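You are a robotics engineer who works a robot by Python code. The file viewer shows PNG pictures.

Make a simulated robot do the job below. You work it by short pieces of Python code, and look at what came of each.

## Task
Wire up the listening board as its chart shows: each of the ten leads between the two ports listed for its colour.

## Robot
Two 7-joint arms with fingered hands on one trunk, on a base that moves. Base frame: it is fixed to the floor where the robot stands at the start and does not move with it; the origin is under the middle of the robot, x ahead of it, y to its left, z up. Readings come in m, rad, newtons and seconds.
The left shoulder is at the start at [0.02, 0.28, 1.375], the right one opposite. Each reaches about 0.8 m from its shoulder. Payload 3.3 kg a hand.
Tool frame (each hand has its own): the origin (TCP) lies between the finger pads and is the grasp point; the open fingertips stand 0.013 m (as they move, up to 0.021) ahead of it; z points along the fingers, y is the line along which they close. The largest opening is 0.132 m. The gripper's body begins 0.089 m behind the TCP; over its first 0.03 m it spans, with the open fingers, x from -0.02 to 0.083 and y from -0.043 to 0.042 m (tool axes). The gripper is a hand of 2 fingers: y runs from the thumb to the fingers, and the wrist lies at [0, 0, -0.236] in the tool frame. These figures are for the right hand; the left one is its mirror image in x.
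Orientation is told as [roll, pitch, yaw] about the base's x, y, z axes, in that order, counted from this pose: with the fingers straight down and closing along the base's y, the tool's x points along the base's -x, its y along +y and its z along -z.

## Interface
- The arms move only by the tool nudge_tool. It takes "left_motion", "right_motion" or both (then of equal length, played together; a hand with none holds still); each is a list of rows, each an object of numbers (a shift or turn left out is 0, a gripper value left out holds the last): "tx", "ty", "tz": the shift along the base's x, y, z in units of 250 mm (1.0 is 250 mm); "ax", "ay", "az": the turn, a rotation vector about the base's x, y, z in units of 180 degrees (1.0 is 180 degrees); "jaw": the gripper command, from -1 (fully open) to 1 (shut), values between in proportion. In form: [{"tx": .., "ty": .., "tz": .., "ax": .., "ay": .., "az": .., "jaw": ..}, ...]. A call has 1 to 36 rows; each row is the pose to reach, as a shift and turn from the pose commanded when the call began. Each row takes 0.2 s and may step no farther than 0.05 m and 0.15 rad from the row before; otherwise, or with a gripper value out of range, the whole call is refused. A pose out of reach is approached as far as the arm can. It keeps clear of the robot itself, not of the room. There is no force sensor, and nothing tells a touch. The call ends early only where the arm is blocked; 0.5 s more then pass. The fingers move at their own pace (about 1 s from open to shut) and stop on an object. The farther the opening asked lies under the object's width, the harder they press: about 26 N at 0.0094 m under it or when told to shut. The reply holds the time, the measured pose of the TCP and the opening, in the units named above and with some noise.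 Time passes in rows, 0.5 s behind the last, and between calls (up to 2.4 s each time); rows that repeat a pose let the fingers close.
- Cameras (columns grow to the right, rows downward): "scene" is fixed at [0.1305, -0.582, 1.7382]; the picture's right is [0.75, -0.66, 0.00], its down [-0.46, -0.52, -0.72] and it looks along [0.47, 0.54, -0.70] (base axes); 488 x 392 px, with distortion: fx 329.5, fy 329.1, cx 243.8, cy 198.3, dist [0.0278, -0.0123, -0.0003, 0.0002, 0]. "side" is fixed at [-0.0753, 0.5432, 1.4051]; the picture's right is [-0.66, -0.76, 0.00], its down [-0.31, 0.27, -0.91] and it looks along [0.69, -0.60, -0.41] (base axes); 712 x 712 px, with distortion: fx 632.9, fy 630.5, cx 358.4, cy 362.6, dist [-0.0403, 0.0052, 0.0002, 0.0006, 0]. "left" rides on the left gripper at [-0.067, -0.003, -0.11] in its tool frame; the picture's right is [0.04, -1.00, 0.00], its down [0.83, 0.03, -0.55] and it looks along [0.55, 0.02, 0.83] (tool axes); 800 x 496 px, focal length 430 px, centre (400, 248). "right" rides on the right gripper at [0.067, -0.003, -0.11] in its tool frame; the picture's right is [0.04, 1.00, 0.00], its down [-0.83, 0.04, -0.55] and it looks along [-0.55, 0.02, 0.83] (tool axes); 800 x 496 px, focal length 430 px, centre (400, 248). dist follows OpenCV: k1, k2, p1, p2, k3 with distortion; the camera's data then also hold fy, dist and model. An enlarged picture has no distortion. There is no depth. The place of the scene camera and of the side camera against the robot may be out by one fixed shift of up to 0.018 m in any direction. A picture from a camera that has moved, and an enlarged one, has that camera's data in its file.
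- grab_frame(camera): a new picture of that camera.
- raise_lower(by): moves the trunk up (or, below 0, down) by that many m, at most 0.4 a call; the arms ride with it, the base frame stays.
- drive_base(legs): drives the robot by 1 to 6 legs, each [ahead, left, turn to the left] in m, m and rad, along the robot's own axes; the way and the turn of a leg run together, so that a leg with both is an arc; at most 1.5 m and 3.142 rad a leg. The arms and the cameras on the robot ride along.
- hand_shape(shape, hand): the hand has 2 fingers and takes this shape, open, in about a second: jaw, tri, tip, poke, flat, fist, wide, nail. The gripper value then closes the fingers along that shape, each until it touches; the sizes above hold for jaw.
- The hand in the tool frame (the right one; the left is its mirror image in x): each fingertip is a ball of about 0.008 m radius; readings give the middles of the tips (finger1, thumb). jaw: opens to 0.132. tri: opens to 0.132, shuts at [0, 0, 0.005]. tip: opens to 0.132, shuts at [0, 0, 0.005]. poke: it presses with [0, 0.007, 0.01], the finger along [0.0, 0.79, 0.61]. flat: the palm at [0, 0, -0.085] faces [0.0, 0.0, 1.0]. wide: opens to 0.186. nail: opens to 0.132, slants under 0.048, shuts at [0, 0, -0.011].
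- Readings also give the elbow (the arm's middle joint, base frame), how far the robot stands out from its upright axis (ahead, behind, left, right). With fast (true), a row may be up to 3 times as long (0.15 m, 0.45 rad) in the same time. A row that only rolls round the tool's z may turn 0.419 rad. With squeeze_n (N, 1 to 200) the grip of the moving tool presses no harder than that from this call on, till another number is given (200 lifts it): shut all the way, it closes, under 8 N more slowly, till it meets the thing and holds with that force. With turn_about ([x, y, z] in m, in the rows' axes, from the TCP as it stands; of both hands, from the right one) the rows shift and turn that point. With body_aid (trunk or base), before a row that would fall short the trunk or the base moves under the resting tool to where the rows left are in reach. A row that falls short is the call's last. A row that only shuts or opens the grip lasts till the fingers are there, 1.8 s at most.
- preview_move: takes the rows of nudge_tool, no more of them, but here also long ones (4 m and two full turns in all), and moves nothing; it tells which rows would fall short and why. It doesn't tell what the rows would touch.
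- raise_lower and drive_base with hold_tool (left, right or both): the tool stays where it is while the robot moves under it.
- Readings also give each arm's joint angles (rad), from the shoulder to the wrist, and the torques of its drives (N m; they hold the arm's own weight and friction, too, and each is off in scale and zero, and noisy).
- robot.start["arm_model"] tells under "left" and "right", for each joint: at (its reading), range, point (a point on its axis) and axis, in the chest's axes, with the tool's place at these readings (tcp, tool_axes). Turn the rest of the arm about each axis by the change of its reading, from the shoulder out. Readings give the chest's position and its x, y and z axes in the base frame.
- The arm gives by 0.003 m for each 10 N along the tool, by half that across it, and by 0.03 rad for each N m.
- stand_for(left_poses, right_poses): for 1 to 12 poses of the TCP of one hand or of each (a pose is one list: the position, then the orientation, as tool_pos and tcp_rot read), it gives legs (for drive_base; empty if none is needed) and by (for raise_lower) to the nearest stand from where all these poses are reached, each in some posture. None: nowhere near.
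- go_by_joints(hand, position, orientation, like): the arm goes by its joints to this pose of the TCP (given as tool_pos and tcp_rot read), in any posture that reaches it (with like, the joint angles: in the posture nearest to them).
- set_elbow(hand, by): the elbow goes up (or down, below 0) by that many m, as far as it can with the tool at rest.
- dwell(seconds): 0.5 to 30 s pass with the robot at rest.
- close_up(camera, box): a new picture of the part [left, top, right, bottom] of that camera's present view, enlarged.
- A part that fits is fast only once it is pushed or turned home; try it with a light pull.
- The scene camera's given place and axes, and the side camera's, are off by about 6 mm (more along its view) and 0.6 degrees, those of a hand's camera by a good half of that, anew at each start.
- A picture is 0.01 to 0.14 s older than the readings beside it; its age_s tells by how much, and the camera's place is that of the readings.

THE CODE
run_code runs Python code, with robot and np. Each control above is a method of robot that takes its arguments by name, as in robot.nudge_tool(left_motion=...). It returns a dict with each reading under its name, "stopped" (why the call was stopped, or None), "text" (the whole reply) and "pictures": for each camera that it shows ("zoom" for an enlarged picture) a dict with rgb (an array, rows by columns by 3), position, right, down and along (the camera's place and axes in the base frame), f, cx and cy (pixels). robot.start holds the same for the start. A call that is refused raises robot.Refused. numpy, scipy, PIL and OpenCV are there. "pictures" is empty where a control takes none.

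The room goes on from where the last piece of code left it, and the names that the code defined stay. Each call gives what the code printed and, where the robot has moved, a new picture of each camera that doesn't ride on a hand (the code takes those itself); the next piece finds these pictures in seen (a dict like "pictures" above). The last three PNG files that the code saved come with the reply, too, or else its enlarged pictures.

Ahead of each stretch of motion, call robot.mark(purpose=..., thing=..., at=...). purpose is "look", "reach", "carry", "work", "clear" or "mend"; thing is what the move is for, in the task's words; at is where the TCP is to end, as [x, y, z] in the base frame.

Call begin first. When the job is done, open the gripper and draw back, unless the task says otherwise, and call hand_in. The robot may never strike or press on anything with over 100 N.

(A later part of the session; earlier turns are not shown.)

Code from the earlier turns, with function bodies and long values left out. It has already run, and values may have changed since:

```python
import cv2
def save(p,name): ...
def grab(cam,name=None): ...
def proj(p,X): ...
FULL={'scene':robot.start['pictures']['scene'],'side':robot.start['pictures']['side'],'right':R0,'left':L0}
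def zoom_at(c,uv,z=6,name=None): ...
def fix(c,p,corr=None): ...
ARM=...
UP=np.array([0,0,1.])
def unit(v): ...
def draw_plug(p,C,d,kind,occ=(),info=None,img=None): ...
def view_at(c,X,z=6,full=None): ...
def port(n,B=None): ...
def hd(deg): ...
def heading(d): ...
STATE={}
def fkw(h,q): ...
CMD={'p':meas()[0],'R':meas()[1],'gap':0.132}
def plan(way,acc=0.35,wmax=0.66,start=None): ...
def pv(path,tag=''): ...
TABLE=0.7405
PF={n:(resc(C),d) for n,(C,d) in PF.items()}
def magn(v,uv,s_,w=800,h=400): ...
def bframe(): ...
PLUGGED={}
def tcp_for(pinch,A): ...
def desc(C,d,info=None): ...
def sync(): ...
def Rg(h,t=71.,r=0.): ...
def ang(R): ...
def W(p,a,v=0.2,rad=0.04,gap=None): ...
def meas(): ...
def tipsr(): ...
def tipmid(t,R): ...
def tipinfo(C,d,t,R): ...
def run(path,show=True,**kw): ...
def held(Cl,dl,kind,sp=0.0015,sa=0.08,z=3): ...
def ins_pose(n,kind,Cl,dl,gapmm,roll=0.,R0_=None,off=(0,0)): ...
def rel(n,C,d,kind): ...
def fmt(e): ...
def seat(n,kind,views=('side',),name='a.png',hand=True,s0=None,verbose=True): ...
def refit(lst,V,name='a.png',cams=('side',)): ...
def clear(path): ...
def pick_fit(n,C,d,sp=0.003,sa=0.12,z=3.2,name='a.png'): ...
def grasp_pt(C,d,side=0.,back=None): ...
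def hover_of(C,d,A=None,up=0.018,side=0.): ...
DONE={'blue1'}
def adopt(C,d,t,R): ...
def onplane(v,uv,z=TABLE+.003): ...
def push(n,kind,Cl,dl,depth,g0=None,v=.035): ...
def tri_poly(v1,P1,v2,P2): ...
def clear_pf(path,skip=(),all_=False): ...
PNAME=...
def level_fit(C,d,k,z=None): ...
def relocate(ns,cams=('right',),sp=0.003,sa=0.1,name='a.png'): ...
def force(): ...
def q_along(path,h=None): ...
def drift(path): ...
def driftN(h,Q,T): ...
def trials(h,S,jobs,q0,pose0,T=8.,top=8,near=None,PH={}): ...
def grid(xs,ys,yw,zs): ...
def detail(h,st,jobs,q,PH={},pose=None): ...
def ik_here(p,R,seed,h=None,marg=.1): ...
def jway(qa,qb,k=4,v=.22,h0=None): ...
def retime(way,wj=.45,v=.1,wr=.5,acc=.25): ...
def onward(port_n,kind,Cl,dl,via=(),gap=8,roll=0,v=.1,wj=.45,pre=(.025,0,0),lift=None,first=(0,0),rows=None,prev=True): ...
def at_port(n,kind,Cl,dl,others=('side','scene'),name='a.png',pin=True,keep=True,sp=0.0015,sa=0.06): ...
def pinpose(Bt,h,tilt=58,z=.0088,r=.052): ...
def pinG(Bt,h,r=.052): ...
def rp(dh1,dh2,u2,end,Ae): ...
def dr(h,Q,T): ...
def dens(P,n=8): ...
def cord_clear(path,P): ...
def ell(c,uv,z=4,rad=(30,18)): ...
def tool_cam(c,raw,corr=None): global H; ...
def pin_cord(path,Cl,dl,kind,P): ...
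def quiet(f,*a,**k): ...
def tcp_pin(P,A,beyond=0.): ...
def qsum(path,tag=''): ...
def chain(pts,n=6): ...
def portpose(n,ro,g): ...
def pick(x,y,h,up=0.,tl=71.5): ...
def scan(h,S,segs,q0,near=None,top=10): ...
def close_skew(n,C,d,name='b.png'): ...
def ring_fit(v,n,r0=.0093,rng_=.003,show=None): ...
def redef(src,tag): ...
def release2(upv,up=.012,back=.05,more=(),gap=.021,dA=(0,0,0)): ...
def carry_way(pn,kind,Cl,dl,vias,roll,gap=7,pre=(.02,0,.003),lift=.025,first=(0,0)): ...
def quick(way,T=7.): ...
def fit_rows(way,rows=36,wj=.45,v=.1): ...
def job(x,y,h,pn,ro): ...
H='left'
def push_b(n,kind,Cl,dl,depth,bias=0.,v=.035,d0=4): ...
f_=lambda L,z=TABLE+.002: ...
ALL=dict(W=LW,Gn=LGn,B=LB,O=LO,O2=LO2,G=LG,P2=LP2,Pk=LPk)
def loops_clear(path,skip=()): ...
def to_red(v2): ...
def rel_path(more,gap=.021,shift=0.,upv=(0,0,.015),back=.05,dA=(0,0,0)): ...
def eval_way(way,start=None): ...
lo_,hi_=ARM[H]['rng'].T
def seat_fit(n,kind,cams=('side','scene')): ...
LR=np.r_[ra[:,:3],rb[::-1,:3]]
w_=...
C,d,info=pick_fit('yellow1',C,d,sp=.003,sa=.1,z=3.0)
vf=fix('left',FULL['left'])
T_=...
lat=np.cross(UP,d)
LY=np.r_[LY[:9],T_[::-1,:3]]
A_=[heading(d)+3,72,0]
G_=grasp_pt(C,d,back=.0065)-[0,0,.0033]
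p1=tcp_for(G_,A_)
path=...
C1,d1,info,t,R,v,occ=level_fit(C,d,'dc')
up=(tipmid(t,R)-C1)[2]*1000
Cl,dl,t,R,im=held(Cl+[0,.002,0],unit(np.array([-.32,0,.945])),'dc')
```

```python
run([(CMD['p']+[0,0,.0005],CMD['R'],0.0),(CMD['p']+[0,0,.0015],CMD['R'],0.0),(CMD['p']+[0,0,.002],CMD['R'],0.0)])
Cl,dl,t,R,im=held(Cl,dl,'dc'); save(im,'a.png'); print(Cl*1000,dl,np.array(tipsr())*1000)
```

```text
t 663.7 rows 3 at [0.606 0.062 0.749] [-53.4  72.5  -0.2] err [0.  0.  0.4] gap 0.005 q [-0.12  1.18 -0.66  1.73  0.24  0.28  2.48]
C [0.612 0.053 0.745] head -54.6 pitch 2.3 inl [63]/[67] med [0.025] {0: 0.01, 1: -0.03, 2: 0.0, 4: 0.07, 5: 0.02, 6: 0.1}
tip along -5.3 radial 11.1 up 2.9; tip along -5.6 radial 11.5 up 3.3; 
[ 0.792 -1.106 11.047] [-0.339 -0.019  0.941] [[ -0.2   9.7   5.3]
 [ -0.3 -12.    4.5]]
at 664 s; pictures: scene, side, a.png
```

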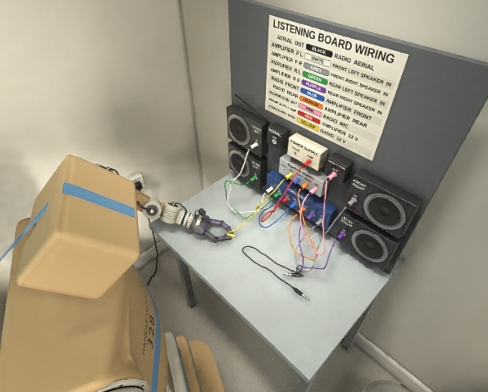

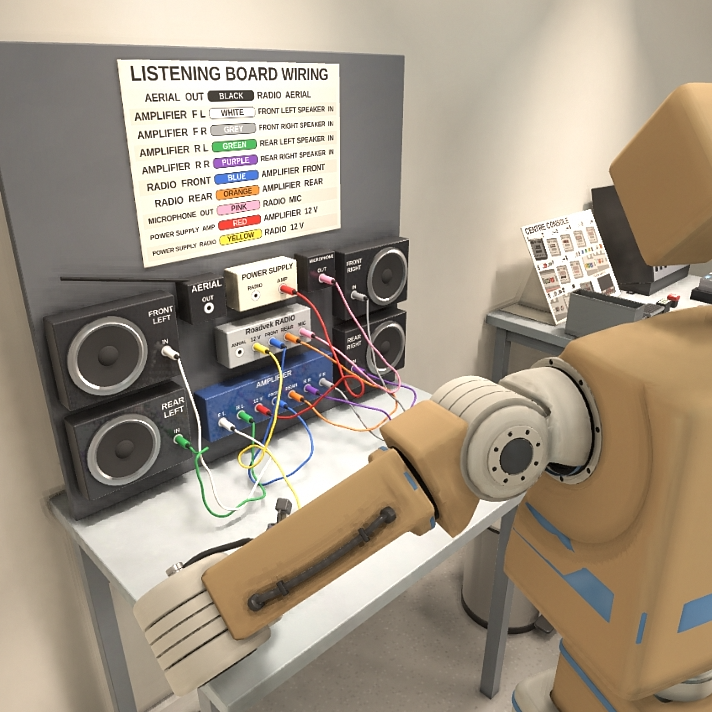

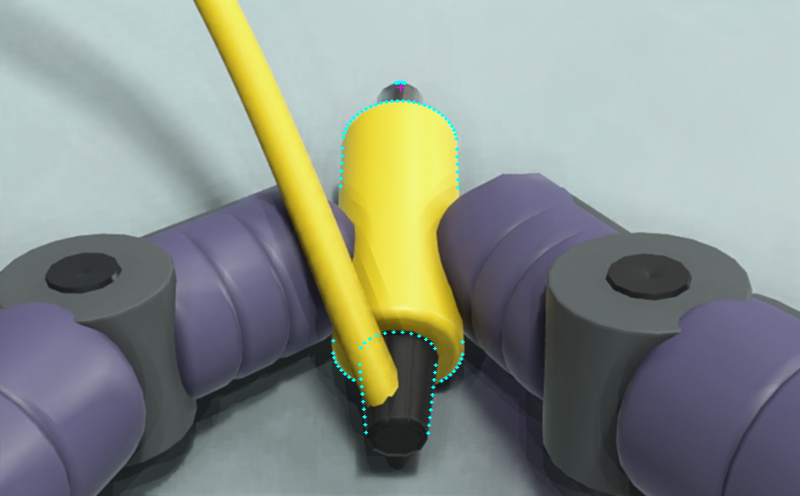

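```python
print((tipmid(t,R)[2]-TABLE)*1000,(tipmid(*meas())[2]-TABLE)*1000)
dl0=unit(np.array([-.335,-.015,.94])); Cl0=np.array([Cl[0]-.0008,Cl[1],Cl[2]-.001]); res=[]
for roll in (0,-12):
  for v1 in [((.625,.055,.88),[-45,72,0]),((.625,.055,.88),[-50,64,0]),((.63,.05,.88),[-35,76,5]),((.625,.055,.88),[-52,80,5])]:
    for v2 in [((.72,.0,1.06),[-8,80,roll*.8]),((.72,.0,1.06),[-20,82,roll*.8]),((.72,.0,1.06),[-14,86,roll*.8+5]),((.72,.0,1.06),[-25,76,roll*.5]),((.72,.0,1.06),[-10,72,roll*.5])]:
        way=carry_way('P_RADIO','dc',Cl0,dl0,[v1,v2],roll,gap=8,pre=(.02,0,.002),lift=.03)
        D,mg,e,T,path=quick(way); res.append((roll,v1,v2,D,mg,e,T))
        if mg>.08: print(roll,v1[1],v2[1],np.round(D,3),round(mg,2),round(e*1000,1),round(T,1),cord_clear(path[::2],LR)[0])
```

```text
7.944378383821116 7.874304857113601
0 [-45, 72, 0] [-14, 86, 5.0] [-0.005  0.13 ] 0.17 0.2 8.3 23.1
0 [-50, 64, 0] [-14, 86, 5.0] [-0.034  0.154] 0.09 0.2 8.4 30.7
0 [-35, 76, 5] [-8, 80, 0.0] [0.062 0.131] 0.14 0.3 7.0 23.1
0 [-35, 76, 5] [-14, 86, 5.0] [0.005 0.153] 0.17 0.3 8.4 23.1
0 [-52, 80, 5] [-8, 80, 0.0] [0.102 0.103] 0.16 0.2 7.1 30.9
0 [-52, 80, 5] [-14, 86, 5.0] [0.01  0.131] 0.19 0.3 8.5 23.1
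-12 [-45, 72, 0] [-14, 86, -4.600000000000001] [0.007 0.114] 0.18 0.2 7.1 30.2
-12 [-35, 76, 5] [-8, 80, -9.600000000000001] [0.069 0.118] 0.15 0.2 6.6 36.0
-12 [-35, 76, 5] [-14, 86, -4.600000000000001] [0.028 0.129] 0.17 0.2 6.8 30.2
-12 [-52, 80, 5] [-14, 86, -4.600000000000001] [0.022 0.114] 0.2 0.2 7.1 30.2
at 664 s; pictures: none, as the robot has not moved
```

```python
best=None
for A1,A2,ro in (([-47,70,0],[-14,87,-2],-10),([-47,68,0],[-12,88,0],-10),([-46,70,0],[-12,90,0],-12)):
    way=carry_way('P_RADIO','dc',Cl0,dl0,[((.625,.055,.88),A1),((.72,.003,1.06),A2)],ro,gap=8,pre=(.02,0,.002),lift=.03)
    path=fit_rows(way); pe,Re=ins_pose('P_RADIO','dc',Cl0,dl0,-9,R0_=path[-1][1]); full=path+[(pe,Re,.013),(pe,Re,.021)]
    Q=q_along(path); mg=np.minimum(Q-lo_,hi_-Q).min(); D=drift(path); print(len(path),D,round(mg,2),'maxdq',np.abs(np.diff(Q,axis=0)).max(0).round(2),clear(full[2:]),loops_clear(full[3:]))
    if mg>.1 and (best is None or abs(D[0]+.04)<best[0]): best=(abs(D[0]+.04),path)
path=best[1]; pe,Re=ins_pose('P_RADIO','dc',Cl0,dl0,-16,R0_=path[-1][1]); ok=pv(path[1::2]+[path[-1],(pe,Re,0.0)])
if ok:
    robot.mark(purpose='carry',thing='yellow lead to port '+PNAME['P_RADIO'],at=[float(x) for x in ins_pose('P_RADIO','dc',Cl0,dl0,-9,R0_=path[-1][1])[0]]); run(path)
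    for c_ in ('side','scene'): FULL[c_]=grab(c_)
    tt=np.array(tipsr()); print(tt*1000); Cl0[1]=tt[:,1].mean()
    C,d,t2,R2,e1=at_port('P_RADIO','dc',Cl0,dl0,sa=.1,sp=.002); save(FULL['left'],'b.png')
```

```text
36 (-0.024, 0.126, array([ 1.06,  0.47, -0.81,  1.74,  0.76, -1.51,  2.  ])) 0.18 maxdq [0.06 0.07 0.07 0.07 0.1  0.09 0.1 ] {'board': (11.2, 'T0', 35), 'table': (40.2, 'T0', 0), 'plugs': (20.0, 'T1', 'P_AMP', 35)} {'R': (23.8, 'T1', 34), 'Y': (34.4, 'F0', 0)}
36 (-0.28, 0.241, array([ 1.  , -0.24, -0.07,  1.65,  1.32, -0.96,  0.61])) 0.03 maxdq [0.08 0.13 0.14 0.09 0.15 0.12 0.17] {'board': (11.2, 'T0', 35), 'table': (45.3, 'T0', 0), 'plugs': (20.0, 'T1', 'P_AMP', 35)} {'R': (23.8, 'T1', 34)}
36 (-0.221, 0.22, array([ 0.99, -0.23, -0.08,  1.66,  1.32, -0.98,  0.66])) 0.03 maxdq [0.07 0.1  0.09 0.08 0.13 0.11 0.15] {'board': (11.2, 'T0', 35), 'table': (43.3, 'T0', 0), 'plugs': (21.2, 'T1', 'P_AMP', 35)} {'R': (25.0, 'T1', 34), 'Y': (39.9, 'F0', 0)}
 20 every row is in reach
t 672.0 rows 36 at [ 0.803 -0.019  1.066] [ 4.5 70.3 -9.9] err [ 0.1  1.9 -0.2] gap 0.0039 q [ 1.14  0.46 -0.95  1.72  1.17 -1.55  1.71]
[[  0.   11.8   6.4]
 [ -0.3 -12.    4.5]]
ports ['P_RADIO', 'AER'] cam shift [-0.6 -0.1 -1.3 -0.3  0.2  0.2] rms 0.1
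hand only: gap 7.3 left -0.30 up -5.94 yaw -1.8 pitch -3.5 [64] [69]
joint:     gap 9.3 left -0.13 up -4.49 yaw -2.0 pitch -4.8 [46, 11, 23] [47, 19, 49] [0.027, 0.105, 0.136] | others [(79, [9.3, -4.5, -4.9]), (76, [9.3, -4.5, -4.9])]
tip along -3.7 radial 12.3 up -0.2; tip along -4.6 radial 12.0 up 4.7;
at 672 s; pictures: scene, side, a.png, b.png
```

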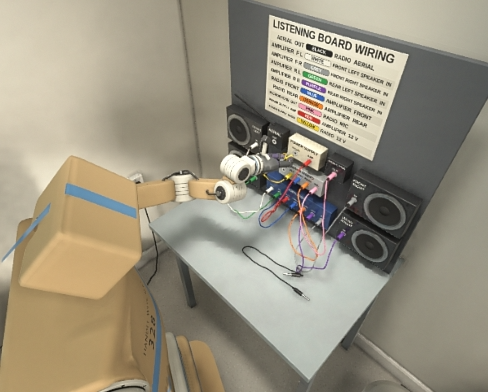

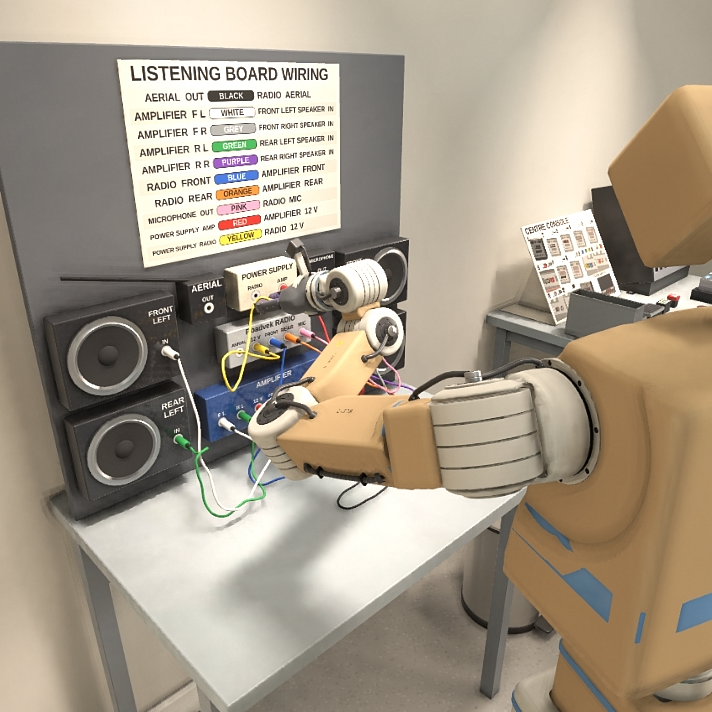

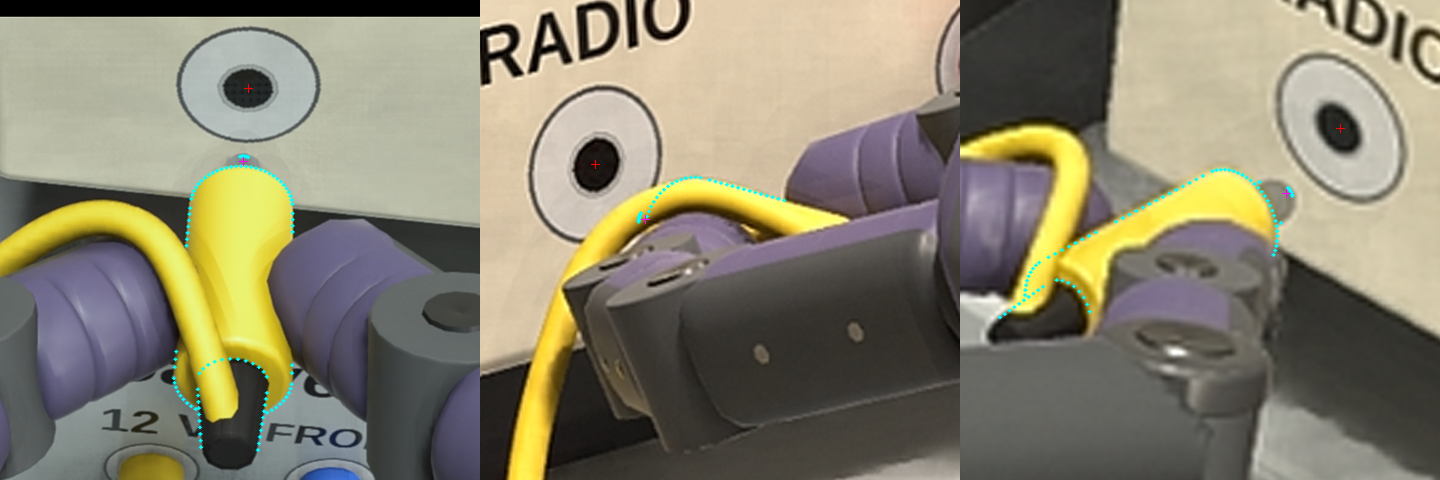

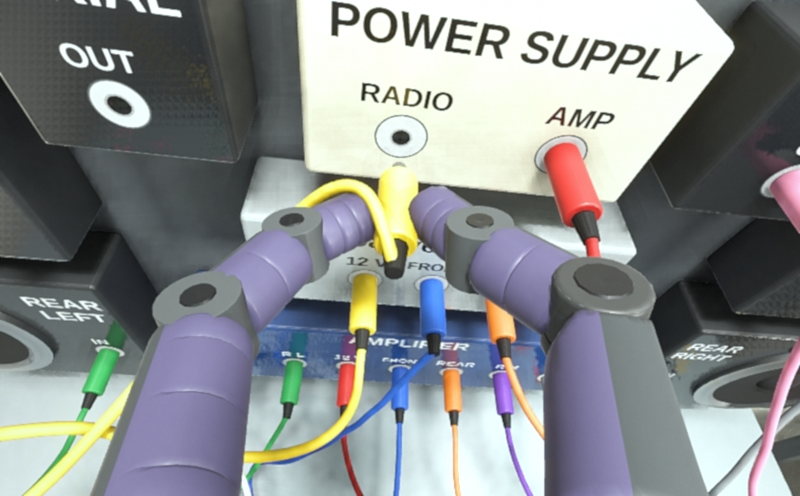

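```python
import inspect
print(C,d,t2,R2, fmt(rel('P_RADIO',C,d,'dc')))
```

```text
[ 0.811 -0.021  1.06 ] [ 0.996  0.026 -0.084] [ 0.802 -0.021  1.064] [[-0.323 -0.08   0.943]
 [-0.188  0.982  0.019]
 [-0.928 -0.172 -0.332]] gap 9.3 left -0.13 up -4.49 yaw -2.0 pitch -4.8
at 672 s; pictures: none, as the robot has not moved
```

```python
Cl,dl=adopt(C,d,t2,R2)
p_,R_=ins_pose('P_RADIO','dc',Cl,dl,3,R0_=CMD['R']); path=plan([W(p_,ang(R_),v=.03)]); print(p_,ang(R_),clear(path)); ok=pv(path)
if ok:
    robot.mark(purpose='carry',thing='yellow plug to the radio power port',at=[float(x) for x in p_])
    run(path)
    C,d,t2,R2,e1=at_port('P_RADIO','dc',Cl,dl,name='b.png',sp=0.001,sa=0.04)
```

```text
[ 0.808 -0.021  1.066] [  5.839  75.196 -10.026] {'board': (22.8, 'T0', 4), 'table': (313.0, 'F0', 0), 'plugs': (23.5, 'T1', 'P_AMP', 4)}
 5 every row is in reach
t 673.4 rows 5 at [ 0.808 -0.022  1.067] [ 6.  75.1 -9.9] err [ 0.6 -1.   0.7] gap 0.0039 q [ 1.19  0.48 -1.09  1.68  1.24 -1.47  1.77]
ring [-0.48 -0.62  8.94] 7.4
ports ['AER', 'P_RADIO'] cam shift [ 0.2  0.5  0.4  0.9 -0.  -0.5] rms 0.2
hand only: gap 0.4 left -0.78 up -1.50 yaw 0.4 pitch 1.4 [68] [71]
joint:     gap 2.1 left -0.75 up -0.79 yaw 0.1 pitch -0.9 [61, 28, 33] [61, 32, 51] [0.02, 0.035, 0.093] | others [(122, [2.1, -0.8, -1.0]), (120, [2.1, -0.8, -1.0])]
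tip along -4.3 radial 12.2 up -0.1; tip along -5.1 radial 12.1 up 4.7;
at 674 s; pictures: scene, side, b.png
```

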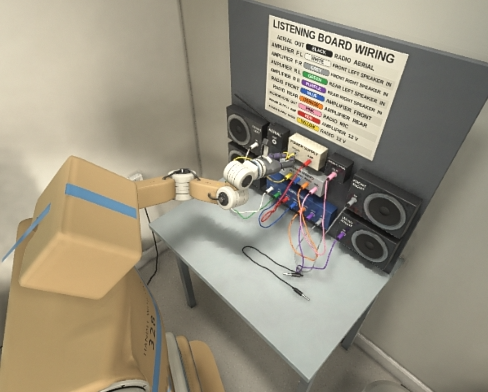

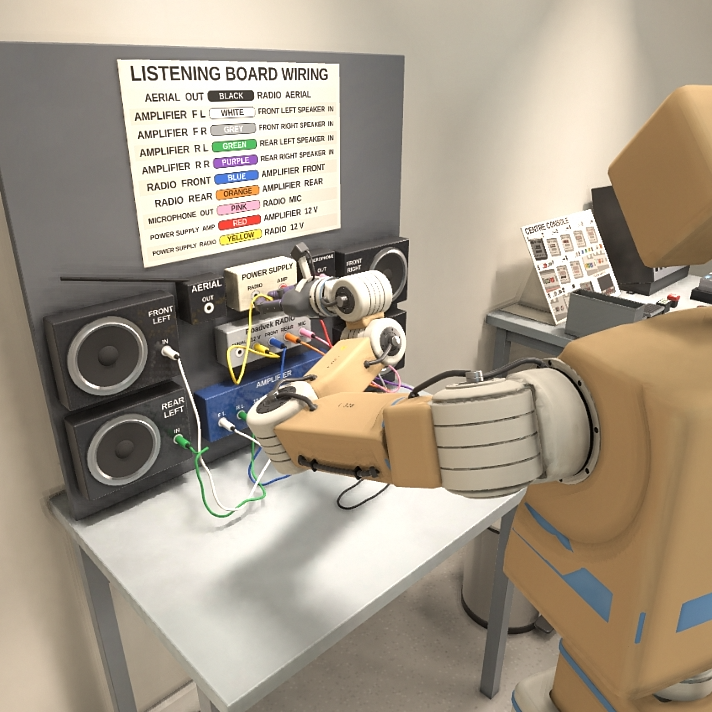

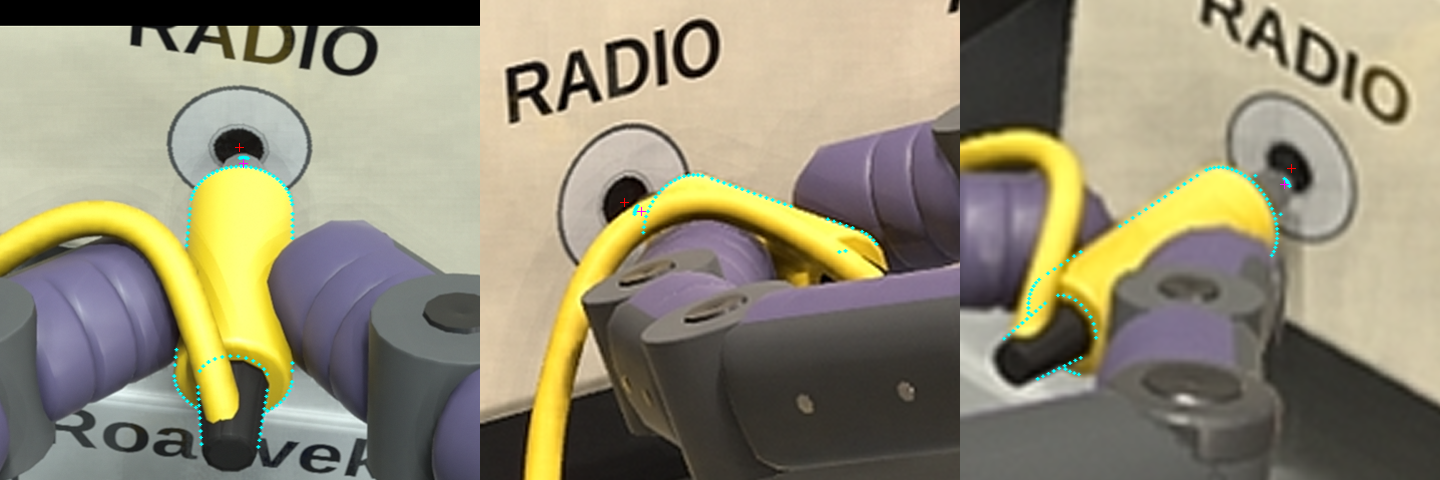

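```python
b,M=bframe(); e=rel('P_RADIO',C,d,'dc')
Cf=C-0.3*(e[1]*M[1])/1000-0.15*(e[2]*M[2])/1000
print(fmt(rel('P_RADIO',Cf,d,'dc')))
Cl2,dl2=adopt(Cf,d,t2,R2)
robot.mark(purpose='work',thing='push yellow plug into its port',at=[float(x) for x in ins_pose('P_RADIO','dc',Cl2,dl2,-9,R0_=R2)[0]])
push('P_RADIO','dc',Cl2,dl2,9+6.5,v=.03)
print(seat('P_RADIO','dc',views=('side','scene')))
print(seat_fit('P_RADIO','dc')[0])
```

```text
gap 2.1 left -0.52 up -0.68 yaw 0.1 pitch -0.9
{'board': (4.8, 'T0', 4), 'table': (313.6, 'F0', 0), 'plugs': (16.0, 'T1', 'P_AMP', 4)}
t 675.0 rows 5 at [ 0.823 -0.021  1.067] [  5.8  76.1 -10.1] err [-3.1  0.1  0.7] gap 0.0058 q [ 1.08  0.41 -0.88  1.64  1.07 -1.35  1.77]
P_RADIO stands out by mm [-0.4, -0.9, -0.4]
[-0.4, -0.9, -0.4]
[-0.39 -0.    0.03 -0.53 -0.2 ]
at 675 s; pictures: scene, side, a.png
```

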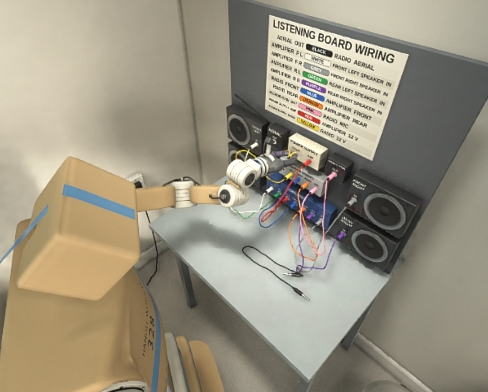

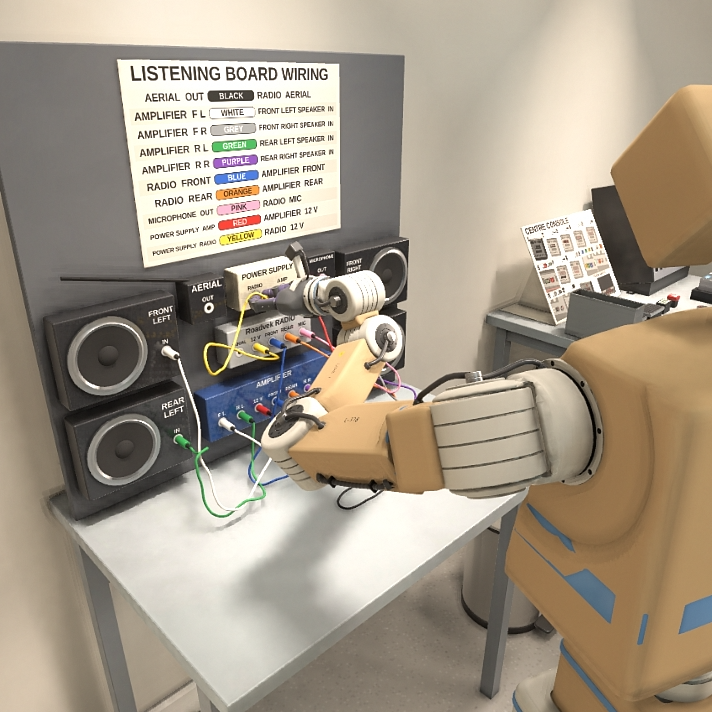

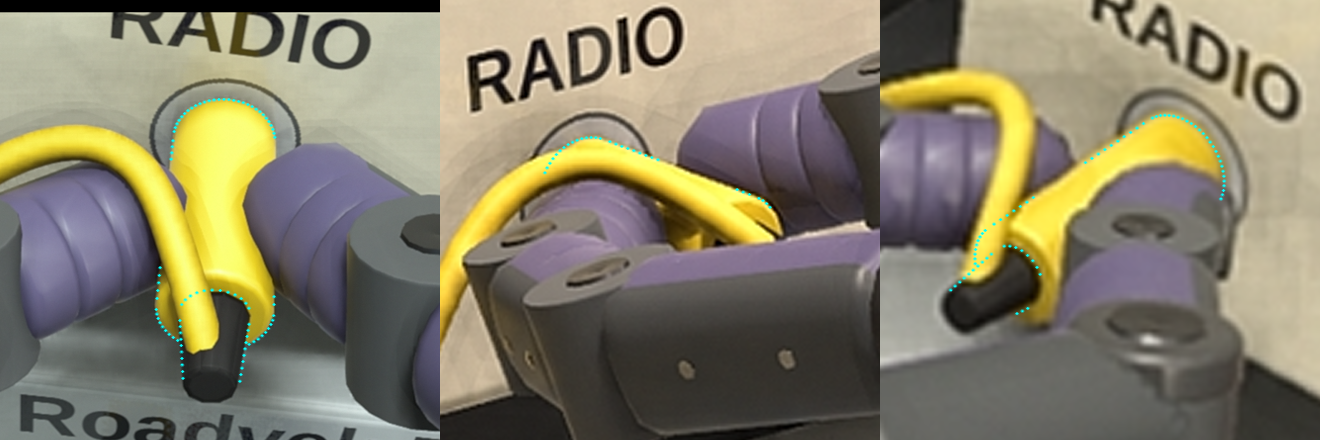

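```python
PLUGGED['P_RADIO']='yellow'; DONE.add('yellow1')
for c in ('scene','side'): FULL[c]=grab(c)
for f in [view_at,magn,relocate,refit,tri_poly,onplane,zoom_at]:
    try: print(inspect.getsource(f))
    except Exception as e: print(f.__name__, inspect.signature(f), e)
print({k:(np.round(v[0],3),hd(v[1])) if isinstance(v,(tuple,list)) else v for k,v in PF.items() if 'black' in k})
v1=view_at('scene',np.array([.63,-.15,TABLE]),4); save(v1['rgb'],'a.png')
v2=view_at('side',port('R_AER')+np.array([-.04,0,0]),4); save(v2['rgb'],'b.png')
v3=view_at('scene',port('R_AER')+np.array([-.04,0,0]),4); save(v3['rgb'],'c.png')
```

```text
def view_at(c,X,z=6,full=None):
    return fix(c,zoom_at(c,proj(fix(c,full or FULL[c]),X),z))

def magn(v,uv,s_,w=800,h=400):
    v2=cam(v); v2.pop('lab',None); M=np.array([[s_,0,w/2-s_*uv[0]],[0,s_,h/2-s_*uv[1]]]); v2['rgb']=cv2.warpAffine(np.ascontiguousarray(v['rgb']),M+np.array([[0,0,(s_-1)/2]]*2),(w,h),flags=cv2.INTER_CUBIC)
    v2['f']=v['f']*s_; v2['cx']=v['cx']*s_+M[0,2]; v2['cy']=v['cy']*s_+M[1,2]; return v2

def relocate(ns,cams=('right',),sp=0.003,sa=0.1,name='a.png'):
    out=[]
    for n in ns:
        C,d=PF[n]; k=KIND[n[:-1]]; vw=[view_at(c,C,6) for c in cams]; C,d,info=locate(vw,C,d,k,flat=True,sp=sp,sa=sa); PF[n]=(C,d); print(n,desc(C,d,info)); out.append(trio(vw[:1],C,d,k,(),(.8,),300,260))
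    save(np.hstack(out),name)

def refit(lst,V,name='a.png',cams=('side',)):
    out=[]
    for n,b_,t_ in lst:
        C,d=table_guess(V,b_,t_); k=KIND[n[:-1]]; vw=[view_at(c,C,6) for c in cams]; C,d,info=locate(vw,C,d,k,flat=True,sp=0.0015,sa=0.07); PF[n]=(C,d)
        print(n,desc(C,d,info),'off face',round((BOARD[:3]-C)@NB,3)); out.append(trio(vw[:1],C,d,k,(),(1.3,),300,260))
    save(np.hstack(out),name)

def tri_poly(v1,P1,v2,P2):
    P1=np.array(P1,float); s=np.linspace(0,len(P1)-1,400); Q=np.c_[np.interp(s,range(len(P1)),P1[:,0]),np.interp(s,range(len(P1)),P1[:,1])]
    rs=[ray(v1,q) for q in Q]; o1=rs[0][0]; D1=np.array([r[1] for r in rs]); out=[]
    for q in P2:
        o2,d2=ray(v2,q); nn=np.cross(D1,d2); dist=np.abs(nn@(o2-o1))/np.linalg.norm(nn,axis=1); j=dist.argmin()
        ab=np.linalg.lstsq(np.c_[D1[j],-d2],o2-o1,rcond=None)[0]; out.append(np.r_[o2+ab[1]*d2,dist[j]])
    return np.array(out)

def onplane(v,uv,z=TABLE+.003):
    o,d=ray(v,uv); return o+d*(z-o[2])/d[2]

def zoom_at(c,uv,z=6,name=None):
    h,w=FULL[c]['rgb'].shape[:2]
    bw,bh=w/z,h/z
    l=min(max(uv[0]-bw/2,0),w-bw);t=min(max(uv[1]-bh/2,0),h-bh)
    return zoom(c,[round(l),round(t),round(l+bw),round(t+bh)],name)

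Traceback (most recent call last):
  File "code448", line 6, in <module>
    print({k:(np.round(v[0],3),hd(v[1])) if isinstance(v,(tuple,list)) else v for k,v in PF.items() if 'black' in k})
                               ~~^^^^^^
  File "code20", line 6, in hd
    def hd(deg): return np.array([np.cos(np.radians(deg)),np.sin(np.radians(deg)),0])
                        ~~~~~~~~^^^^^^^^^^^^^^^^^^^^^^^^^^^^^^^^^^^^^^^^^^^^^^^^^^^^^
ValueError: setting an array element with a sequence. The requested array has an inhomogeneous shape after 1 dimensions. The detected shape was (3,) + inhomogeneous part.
at 675 s; pictures: none, as the robot has not moved
```

```python
print({k:(np.round(v[0],3),heading(v[1])) for k,v in PF.items() if 'black' in k})
v1=view_at('scene',np.array([.63,-.15,TABLE]),4); save(v1['rgb'],'a.png')
v2=view_at('side',port('R_AER')+np.array([-.04,0,0]),4); save(v2['rgb'],'b.png')
v3=view_at('scene',port('R_AER')+np.array([-.04,0,0]),4); save(v3['rgb'],'c.png'); print(v1['rgb'].shape,v2['rgb'].shape)
```

```text
{'black1': (array([ 0.626, -0.277,  0.746]), np.float64(-87.24503438086576)), 'black2': (array([ 0.667, -0.229,  0.746]), np.float64(131.7615159756343))}
(392, 488, 3) (712, 712, 3)
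at 675 s; pictures: a.png, b.png, c.png
```

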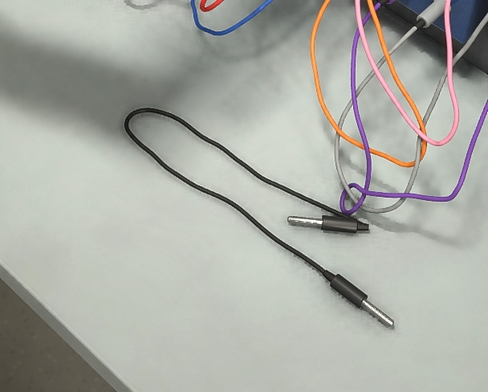

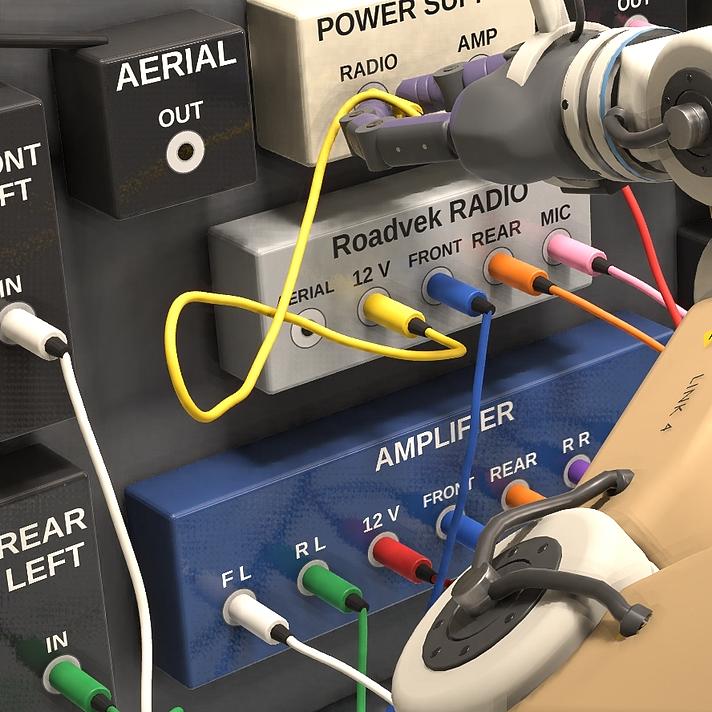

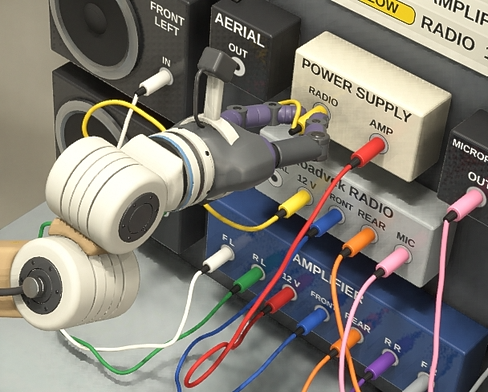

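```python
relocate(['black1','black2'],cams=('scene',),sp=.002,sa=.06,name='a.png')
C,d=PF['black1']; b,M=bframe(); A0=ang(CMD['R']); p0=CMD['p']
res=[]
for hh in (-87,-78,-70):
  for via,Av in (((.70,-.05,1.03),(-8,76,-8)),((.68,-.09,1.0),(-20,74,-5)),((.68,-.12,.98),(-35,72,-3)),((.66,-.12,.96),(-45,72,0)),((.69,-.10,1.03),(-25,80,-5))):
    A=[hh,72,0]; ph,_=hover_of(C,d,A)
    way=[W(p0-.06*M[0]+[0,0,-.01],A0,rad=.02),W(via,Av,rad=.05),W(ph+[0,0,.04]-.004*hd(hh),A,rad=.03),W(ph,A)]
    m,tr,e,q,path=eval_way(way); path=[(x[0],x[1],.021) for x in path]
    print(hh,via,round(m,2),round(tr,2),round(e*1000,1),q.round(2),loops_clear(path,('Y',)),clear_pf(path,['black1']))
```

```text
black1 C [ 0.625 -0.278  0.746] head -87.0 pitch -0.0 inl [31]/[86] med [0.204]
black2 C [ 0.665 -0.23   0.746] head 131.2 pitch -0.0 inl [41]/[71] med [0.088]
-87 (0.7, -0.05, 1.03) 0.03 16.47 0.4 [ 0.78  0.2  -0.4   0.77 -1.03  0.11  1.67] {'O2': (29.5, 'F1', 23), 'P2': (17.3, 'F1', 22), 'R': (-9.6, 'F2', 14)} [(12.9, 'F1', 'black2', 24)]
-87 (0.68, -0.09, 1.0) 0.03 16.87 0.4 [ 0.78  0.02  0.25  0.58 -1.24 -0.39  1.24] {'O2': (29.5, 'F1', 23), 'P2': (17.3, 'F1', 24), 'R': (-9.1, 'F2', 14)} [(12.9, 'F1', 'black2', 24)]
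-87 (0.68, -0.12, 0.98) 0.03 17.28 0.4 [ 0.78  0.01  0.29  0.57 -1.24 -0.42  1.22] {'O2': (29.5, 'F1', 23), 'P2': (17.3, 'F1', 22), 'R': (-11.2, 'F2', 15)} [(12.9, 'F1', 'black2', 24)]
-87 (0.66, -0.12, 0.96) 0.03 18.44 0.4 [ 0.78  0.06  0.08  0.61 -1.21 -0.24  1.35] {'O2': (29.5, 'F1', 23), 'P2': (17.3, 'F1', 24), 'R': (-8.4, 'F2', 16)} [(12.9, 'F1', 'black2', 24)]
-87 (0.69, -0.1, 1.03) 0.03 15.27 0.4 [ 0.78  0.17 -0.29  0.73 -1.09  0.04  1.59] {'O2': (29.5, 'F1', 23), 'P2': (17.3, 'F1', 24), 'R': (-8.1, 'F2', 15)} [(12.9, 'F1', 'black2', 24)]
-78 (0.7, -0.05, 1.03) 0.03 14.36 0.4 [ 0.63  0.32 -0.61  1.18 -0.68  0.05  2.  ] {'O2': (36.3, 'F1', 21), 'P2': (26.3, 'F1', 20), 'R': (-8.3, 'F2', 13)} [(12.9, 'F1', 'black2', 22)]
-78 (0.68, -0.09, 1.0) 0.03 15.01 0.4 [ 0.55 -0.03  0.17  1.03 -1.12 -0.39  1.47] {'O2': (36.3, 'F1', 21), 'P2': (26.5, 'F1', 20), 'R': (-8.5, 'F2', 12)} [(12.9, 'F1', 'black2', 22)]
-78 (0.68, -0.12, 0.98) 0.03 15.87 0.4 [ 0.57 -0.16  0.46  0.98 -1.2  -0.61  1.28] {'O2': (36.3, 'F1', 21), 'P2': (25.9, 'F1', 20), 'R': (-6.2, 'F2', 13)} [(12.9, 'F1', 'black2', 22)]
-78 (0.66, -0.12, 0.96) 0.03 17.45 0.3 [ 0.55 -0.04  0.18  1.03 -1.12 -0.39  1.46] {'O2': (36.3, 'F1', 22), 'P2': (26.5, 'F1', 21), 'R': (-9.4, 'F1', 14)} [(12.9, 'F1', 'black2', 23)]
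-78 (0.69, -0.1, 1.03) 0.03 13.88 0.4 [ 0.56  0.16 -0.24  1.11 -0.92 -0.12  1.75] {'O2': (36.3, 'F1', 21), 'P2': (26.0, 'F1', 20), 'R': (-4.7, 'F2', 13)} [(12.9, 'F1', 'black2', 22)]
-70 (0.7, -0.05, 1.03) 0.03 12.83 0.4 [ 0.61  0.42 -0.86  1.37 -0.33 -0.05  2.22] {'P2': (34.6, 'F1', 21), 'R': (-12.1, 'F2', 12)} [(13.4, 'F1', 'black2', 21)]
-70 (0.68, -0.09, 1.0) 0.03 13.63 0.4 [ 0.41  0.01 -0.04  1.28 -0.87 -0.34  1.64] {'P2': (34.6, 'F1', 21), 'R': (-10.0, 'F2', 12)} [(13.4, 'F1', 'black2', 21)]
-70 (0.68, -0.12, 0.98) 0.03 15.29 0.4 [ 0.43 -0.26  0.43  1.22 -1.07 -0.62  1.31] {'P2': (34.5, 'F1', 20), 'R': (-7.4, 'F2', 13)} [(13.4, 'F1', 'black2', 22)]
-70 (0.66, -0.12, 0.96) 0.03 17.3 0.4 [ 0.41 -0.13  0.21  1.25 -0.99 -0.48  1.46] {'P2': (34.6, 'F1', 23), 'R': (-9.7, 'F1', 14)} [(13.4, 'F1', 'black2', 23)]
-70 (0.69, -0.1, 1.03) 0.03 12.94 0.4 [ 0.43  0.15 -0.28  1.32 -0.73 -0.22  1.81] {'P2': (34.6, 'F1', 22), 'R': (-3.3, 'F2', 13)} [(13.4, 'F1', 'black2', 22)]
at 675 s; pictures: a.png
```

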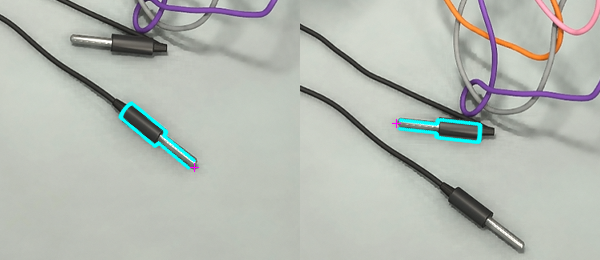

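```python
print(ALL['R'].round(3)); print(ARM[H]['rng'].T); Q=q_along(path); print(Q.round(2))
im=np.ascontiguousarray(v3['rgb']).copy()
vs=view_at('scene',np.array([.72,-.1,.88]),3); im=np.ascontiguousarray(vs['rgb']).copy()
for k,L in ALL.items():
    for q in proj(vs,np.array(L)): cv2.circle(im,(int(q[0]),int(q[1])),2,(0,255,255),-1)
save(cv2.resize(im,None,fx=2,fy=2),'a.png')
```

```text
[[ 0.81  -0.084  1.062]
 [ 0.788 -0.086  1.055]
 [ 0.765 -0.09   1.04 ]
 [ 0.745 -0.089  1.02 ]
 [ 0.73  -0.089  0.997]
 [ 0.709 -0.086  0.976]
 [ 0.689 -0.085  0.952]
 [ 0.672 -0.084  0.93 ]
 [ 0.65  -0.083  0.922]
 [ 0.639 -0.082  0.922]
 [ 0.638 -0.08   0.926]
 [ 0.639 -0.086  0.946]
 [ 0.657 -0.085  0.951]
 [ 0.691 -0.071  0.926]
 [ 0.712 -0.062  0.9  ]
 [ 0.756 -0.031  0.856]
 [ 0.781 -0.017  0.846]
 [ 0.805 -0.012  0.843]]
[[-1.152 -0.401 -2.566  0.035 -1.466 -2.007 -3.002]
 [ 2.967  2.566  2.566  2.513  1.466  2.007  3.002]]
[[ 1.08  0.41 -0.88  1.64  1.07 -1.35  1.77]
 [ 1.13  0.46 -1.04  1.67  1.22 -1.41  1.76]
 [ 1.37  0.57 -1.49  1.75  1.44 -1.6   1.9 ]
 [ 1.51  0.62 -1.74  1.88  1.42 -1.66  2.1 ]
 [ 1.48  0.64 -1.73  1.95  1.44 -1.61  2.05]
 [ 1.4   0.65 -1.64  2.01  1.44 -1.53  1.96]
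 [ 1.21  0.63 -1.43  2.06  1.42 -1.44  1.79]
 [ 0.9   0.55 -1.02  2.13  1.15 -1.33  1.68]
 [ 0.65  0.42 -0.65  2.18  0.71 -1.26  1.72]
 [ 0.48  0.24 -0.34  2.21  0.21 -1.21  1.85]
 [ 0.41  0.13 -0.15  2.21 -0.22 -1.15  2.02]
 [ 0.38  0.12 -0.08  2.19 -0.45 -1.07  2.15]
 [ 0.36  0.13 -0.07  2.15 -0.55 -0.99  2.2 ]
 [ 0.35  0.14 -0.07  2.11 -0.6  -0.91  2.22]
 [ 0.33  0.15 -0.08  2.06 -0.64 -0.84  2.21]
 [ 0.33  0.16 -0.09  2.01 -0.66 -0.76  2.2 ]
 [ 0.33  0.17 -0.11  1.94 -0.69 -0.69  2.17]
 [ 0.33  0.17 -0.13  1.87 -0.71 -0.62  2.14]
 [ 0.35  0.17 -0.15  1.79 -0.73 -0.55  2.1 ]
 [ 0.37  0.18 -0.18  1.71 -0.75 -0.48  2.06]
 [ 0.39  0.17 -0.21  1.61 -0.77 -0.41  2.01]
 [ 0.42  0.17 -0.24  1.51 -0.78 -0.35  1.95]
 [ 0.43  0.16 -0.26  1.4  -0.76 -0.28  1.88]
 [ 0.43  0.15 -0.28  1.32 -0.73 -0.22  1.81]]
at 675 s; pictures: a.png
```

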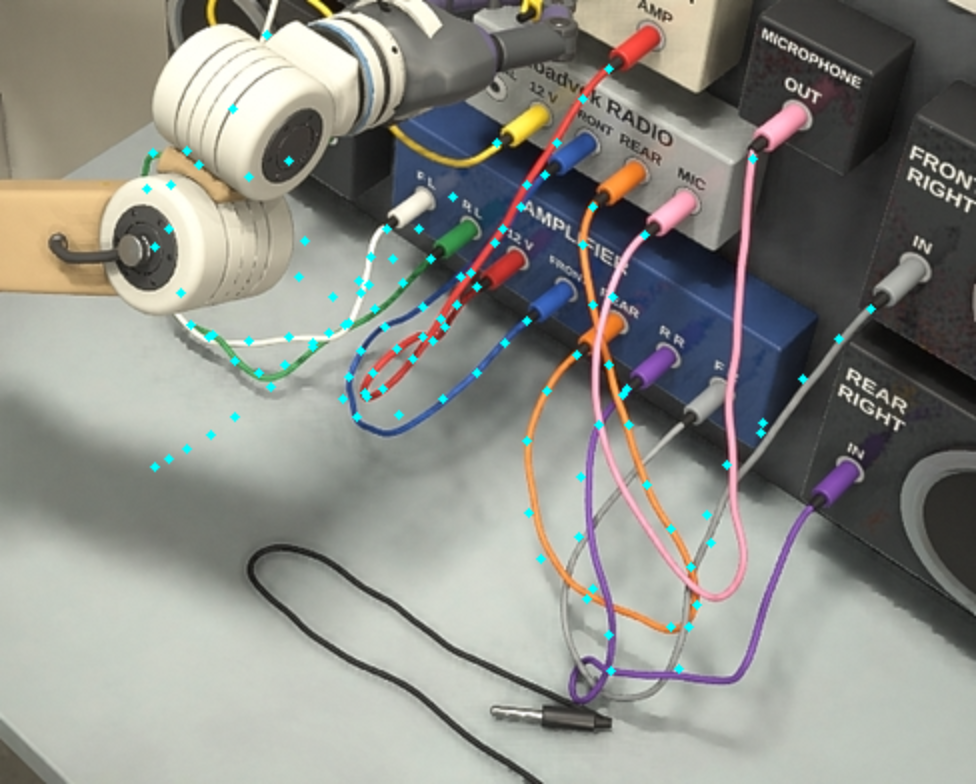

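```python
x,T,P,Ax=fkw(H,STATE[H+'_joint angles']); print(P.round(3),x)
def arm_loops(path,keys=None,Q=None):
    Q=q_along(path) if Q is None else Q; out={}
    for k,L in ALL.items():
        if keys and k not in keys: continue
        X=dens(L); best=(999,)
        for i,q in enumerate(Q):
            x,T,P,Ax=fkw(H,q); pts=np.r_[np.linspace(P[3],P[5],8),np.linspace(P[5],P[6],4),np.linspace(P[6],x-.12*T[:,2],4)]
            D=np.linalg.norm(pts[:,None]-X[None],axis=2)-.058; j=np.unravel_index(D.argmin(),D.shape); best=min(best,(round(float(D.min()*1000),1),int(j[0]),i))
        if best[0]<40: out[k]=best
    return out
C,d=PF['black1']
for hh in (-80,-72):
  for vias in ([((.66,-.04,1.04),(-22,78,-5)),((.56,-.17,.93),(-55,72,0))],
               [((.67,-.05,1.05),(-25,80,-5)),((.57,-.2,.94),(-58,72,0))],
               [((.68,-.05,1.06),(-22,80,-5)),((.58,-.2,.98),(-55,74,0))],
               [((.68,-.07,1.07),(-22,80,-5)),((.60,-.22,1.0),(-50,72,0)),((.58,-.26,.86),(-62,72,0))],
               [((.64,-.07,1.05),(-30,80,-5)),((.55,-.2,.90),(-60,74,0))]):
    A=[hh,72,0]; ph,_=hover_of(C,d,A)
    way=[W(p0-.045*M[0]+[0,0,-.008],A0+[-5,3,0],rad=.02)]+[W(v_,a_,rad=.06) for v_,a_ in vias]+[W(ph+[-.008,0,.035]-.004*hd(hh),A,rad=.03),W(ph,A)]
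    m,tr,e,q,path=eval_way(way); path=[(x[0],x[1],.021) for x in path]
    print(hh,vias[0][0],round(m,2),round(tr,2),round(e*1000,1),q.round(2),loops_clear(path,('Y',)),arm_loops(path,('R','B','O2','P2','Pk','Gn','W')))
```

```text
[[ 0.194  0.068  1.117]
 [ 0.216  0.13   1.117]
 [ 0.292  0.14   1.076]
 [ 0.48   0.138  0.992]
 [ 0.557 -0.033  1.062]
 [ 0.588 -0.032  1.125]
 [ 0.641 -0.029  1.112]] [ 0.817 -0.019  1.07 ]
-80 (0.66, -0.04, 1.04) 0.03 16.72 73.9 [ 1.41 -0.2   2.5   0.89  1.25 -0.77 -2.18] {'O2': (36.8, 'F1', 23), 'P2': (24.9, 'F1', 23), 'R': (22.6, 'T1', 0)} {'R': (-2.5, 15, 21)}
-80 (0.67, -0.05, 1.05) 0.03 17.79 74.1 [ 1.41 -0.21  2.49  0.89  1.25 -0.77 -2.17] {'O2': (36.8, 'F1', 23), 'P2': (24.9, 'F1', 23), 'R': (22.7, 'T1', 0)} {'R': (-7.4, 15, 21)}
-80 (0.68, -0.05, 1.06) 0.03 16.8 66.4 [ 1.4  -0.22  2.45  0.89  1.25 -0.8  -2.15] {'O2': (36.8, 'F1', 24), 'P2': (24.9, 'F1', 24), 'R': (22.5, 'T1', 0)} {'R': (-10.3, 15, 22)}
-80 (0.68, -0.07, 1.07) 0.03 15.87 70.4 [ 1.39 -0.24  2.4   0.89  1.26 -0.84 -2.12] {'O2': (36.8, 'F1', 24), 'P2': (24.9, 'F1', 24), 'R': (22.7, 'T1', 0)} {'R': (1.8, 15, 22)}
-80 (0.64, -0.07, 1.05) 0.03 17.11 64.7 [ 1.41 -0.2   2.5   0.89  1.25 -0.76 -2.18] {'O2': (36.8, 'F1', 24), 'P2': (24.9, 'F1', 24), 'R': (22.5, 'T1', 0)} {'R': (0.6, 15, 22)}
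-72 (0.66, -0.04, 1.04) 0.03 16.03 71.5 [ 1.47 -0.31  2.53  1.14  1.18 -0.92 -2.19] {'P2': (33.0, 'F1', 23), 'R': (22.6, 'T1', 0)} {'R': (-2.0, 15, 22)}
-72 (0.67, -0.05, 1.05) 0.03 17.05 71.6 [ 1.47 -0.32  2.5   1.14  1.18 -0.94 -2.17] {'P2': (33.0, 'F1', 23), 'R': (22.7, 'T1', 0)} {'R': (-3.8, 15, 22)}
-72 (0.68, -0.05, 1.06) 0.03 16.24 87.0 [ 1.47 -0.32  2.51  1.14  1.18 -0.93 -2.18] {'P2': (33.0, 'F1', 24), 'R': (22.5, 'T1', 0)} {'R': (-4.6, 15, 23)}
-72 (0.68, -0.07, 1.07) 0.03 15.36 87.3 [ 1.47 -0.32  2.5   1.14  1.18 -0.94 -2.17] {'P2': (33.0, 'F1', 24), 'R': (22.6, 'T1', 0)} {'R': (-1.7, 15, 23)}
-72 (0.64, -0.07, 1.05) 0.03 16.41 86.6 [ 1.47 -0.31  2.54  1.14  1.18 -0.92 -2.19] {'P2': (33.0, 'F1', 24), 'R': (22.5, 'T1', 0)} {'R': (-0.9, 15, 23)}
at 675 s; pictures: none, as the robot has not moved
```

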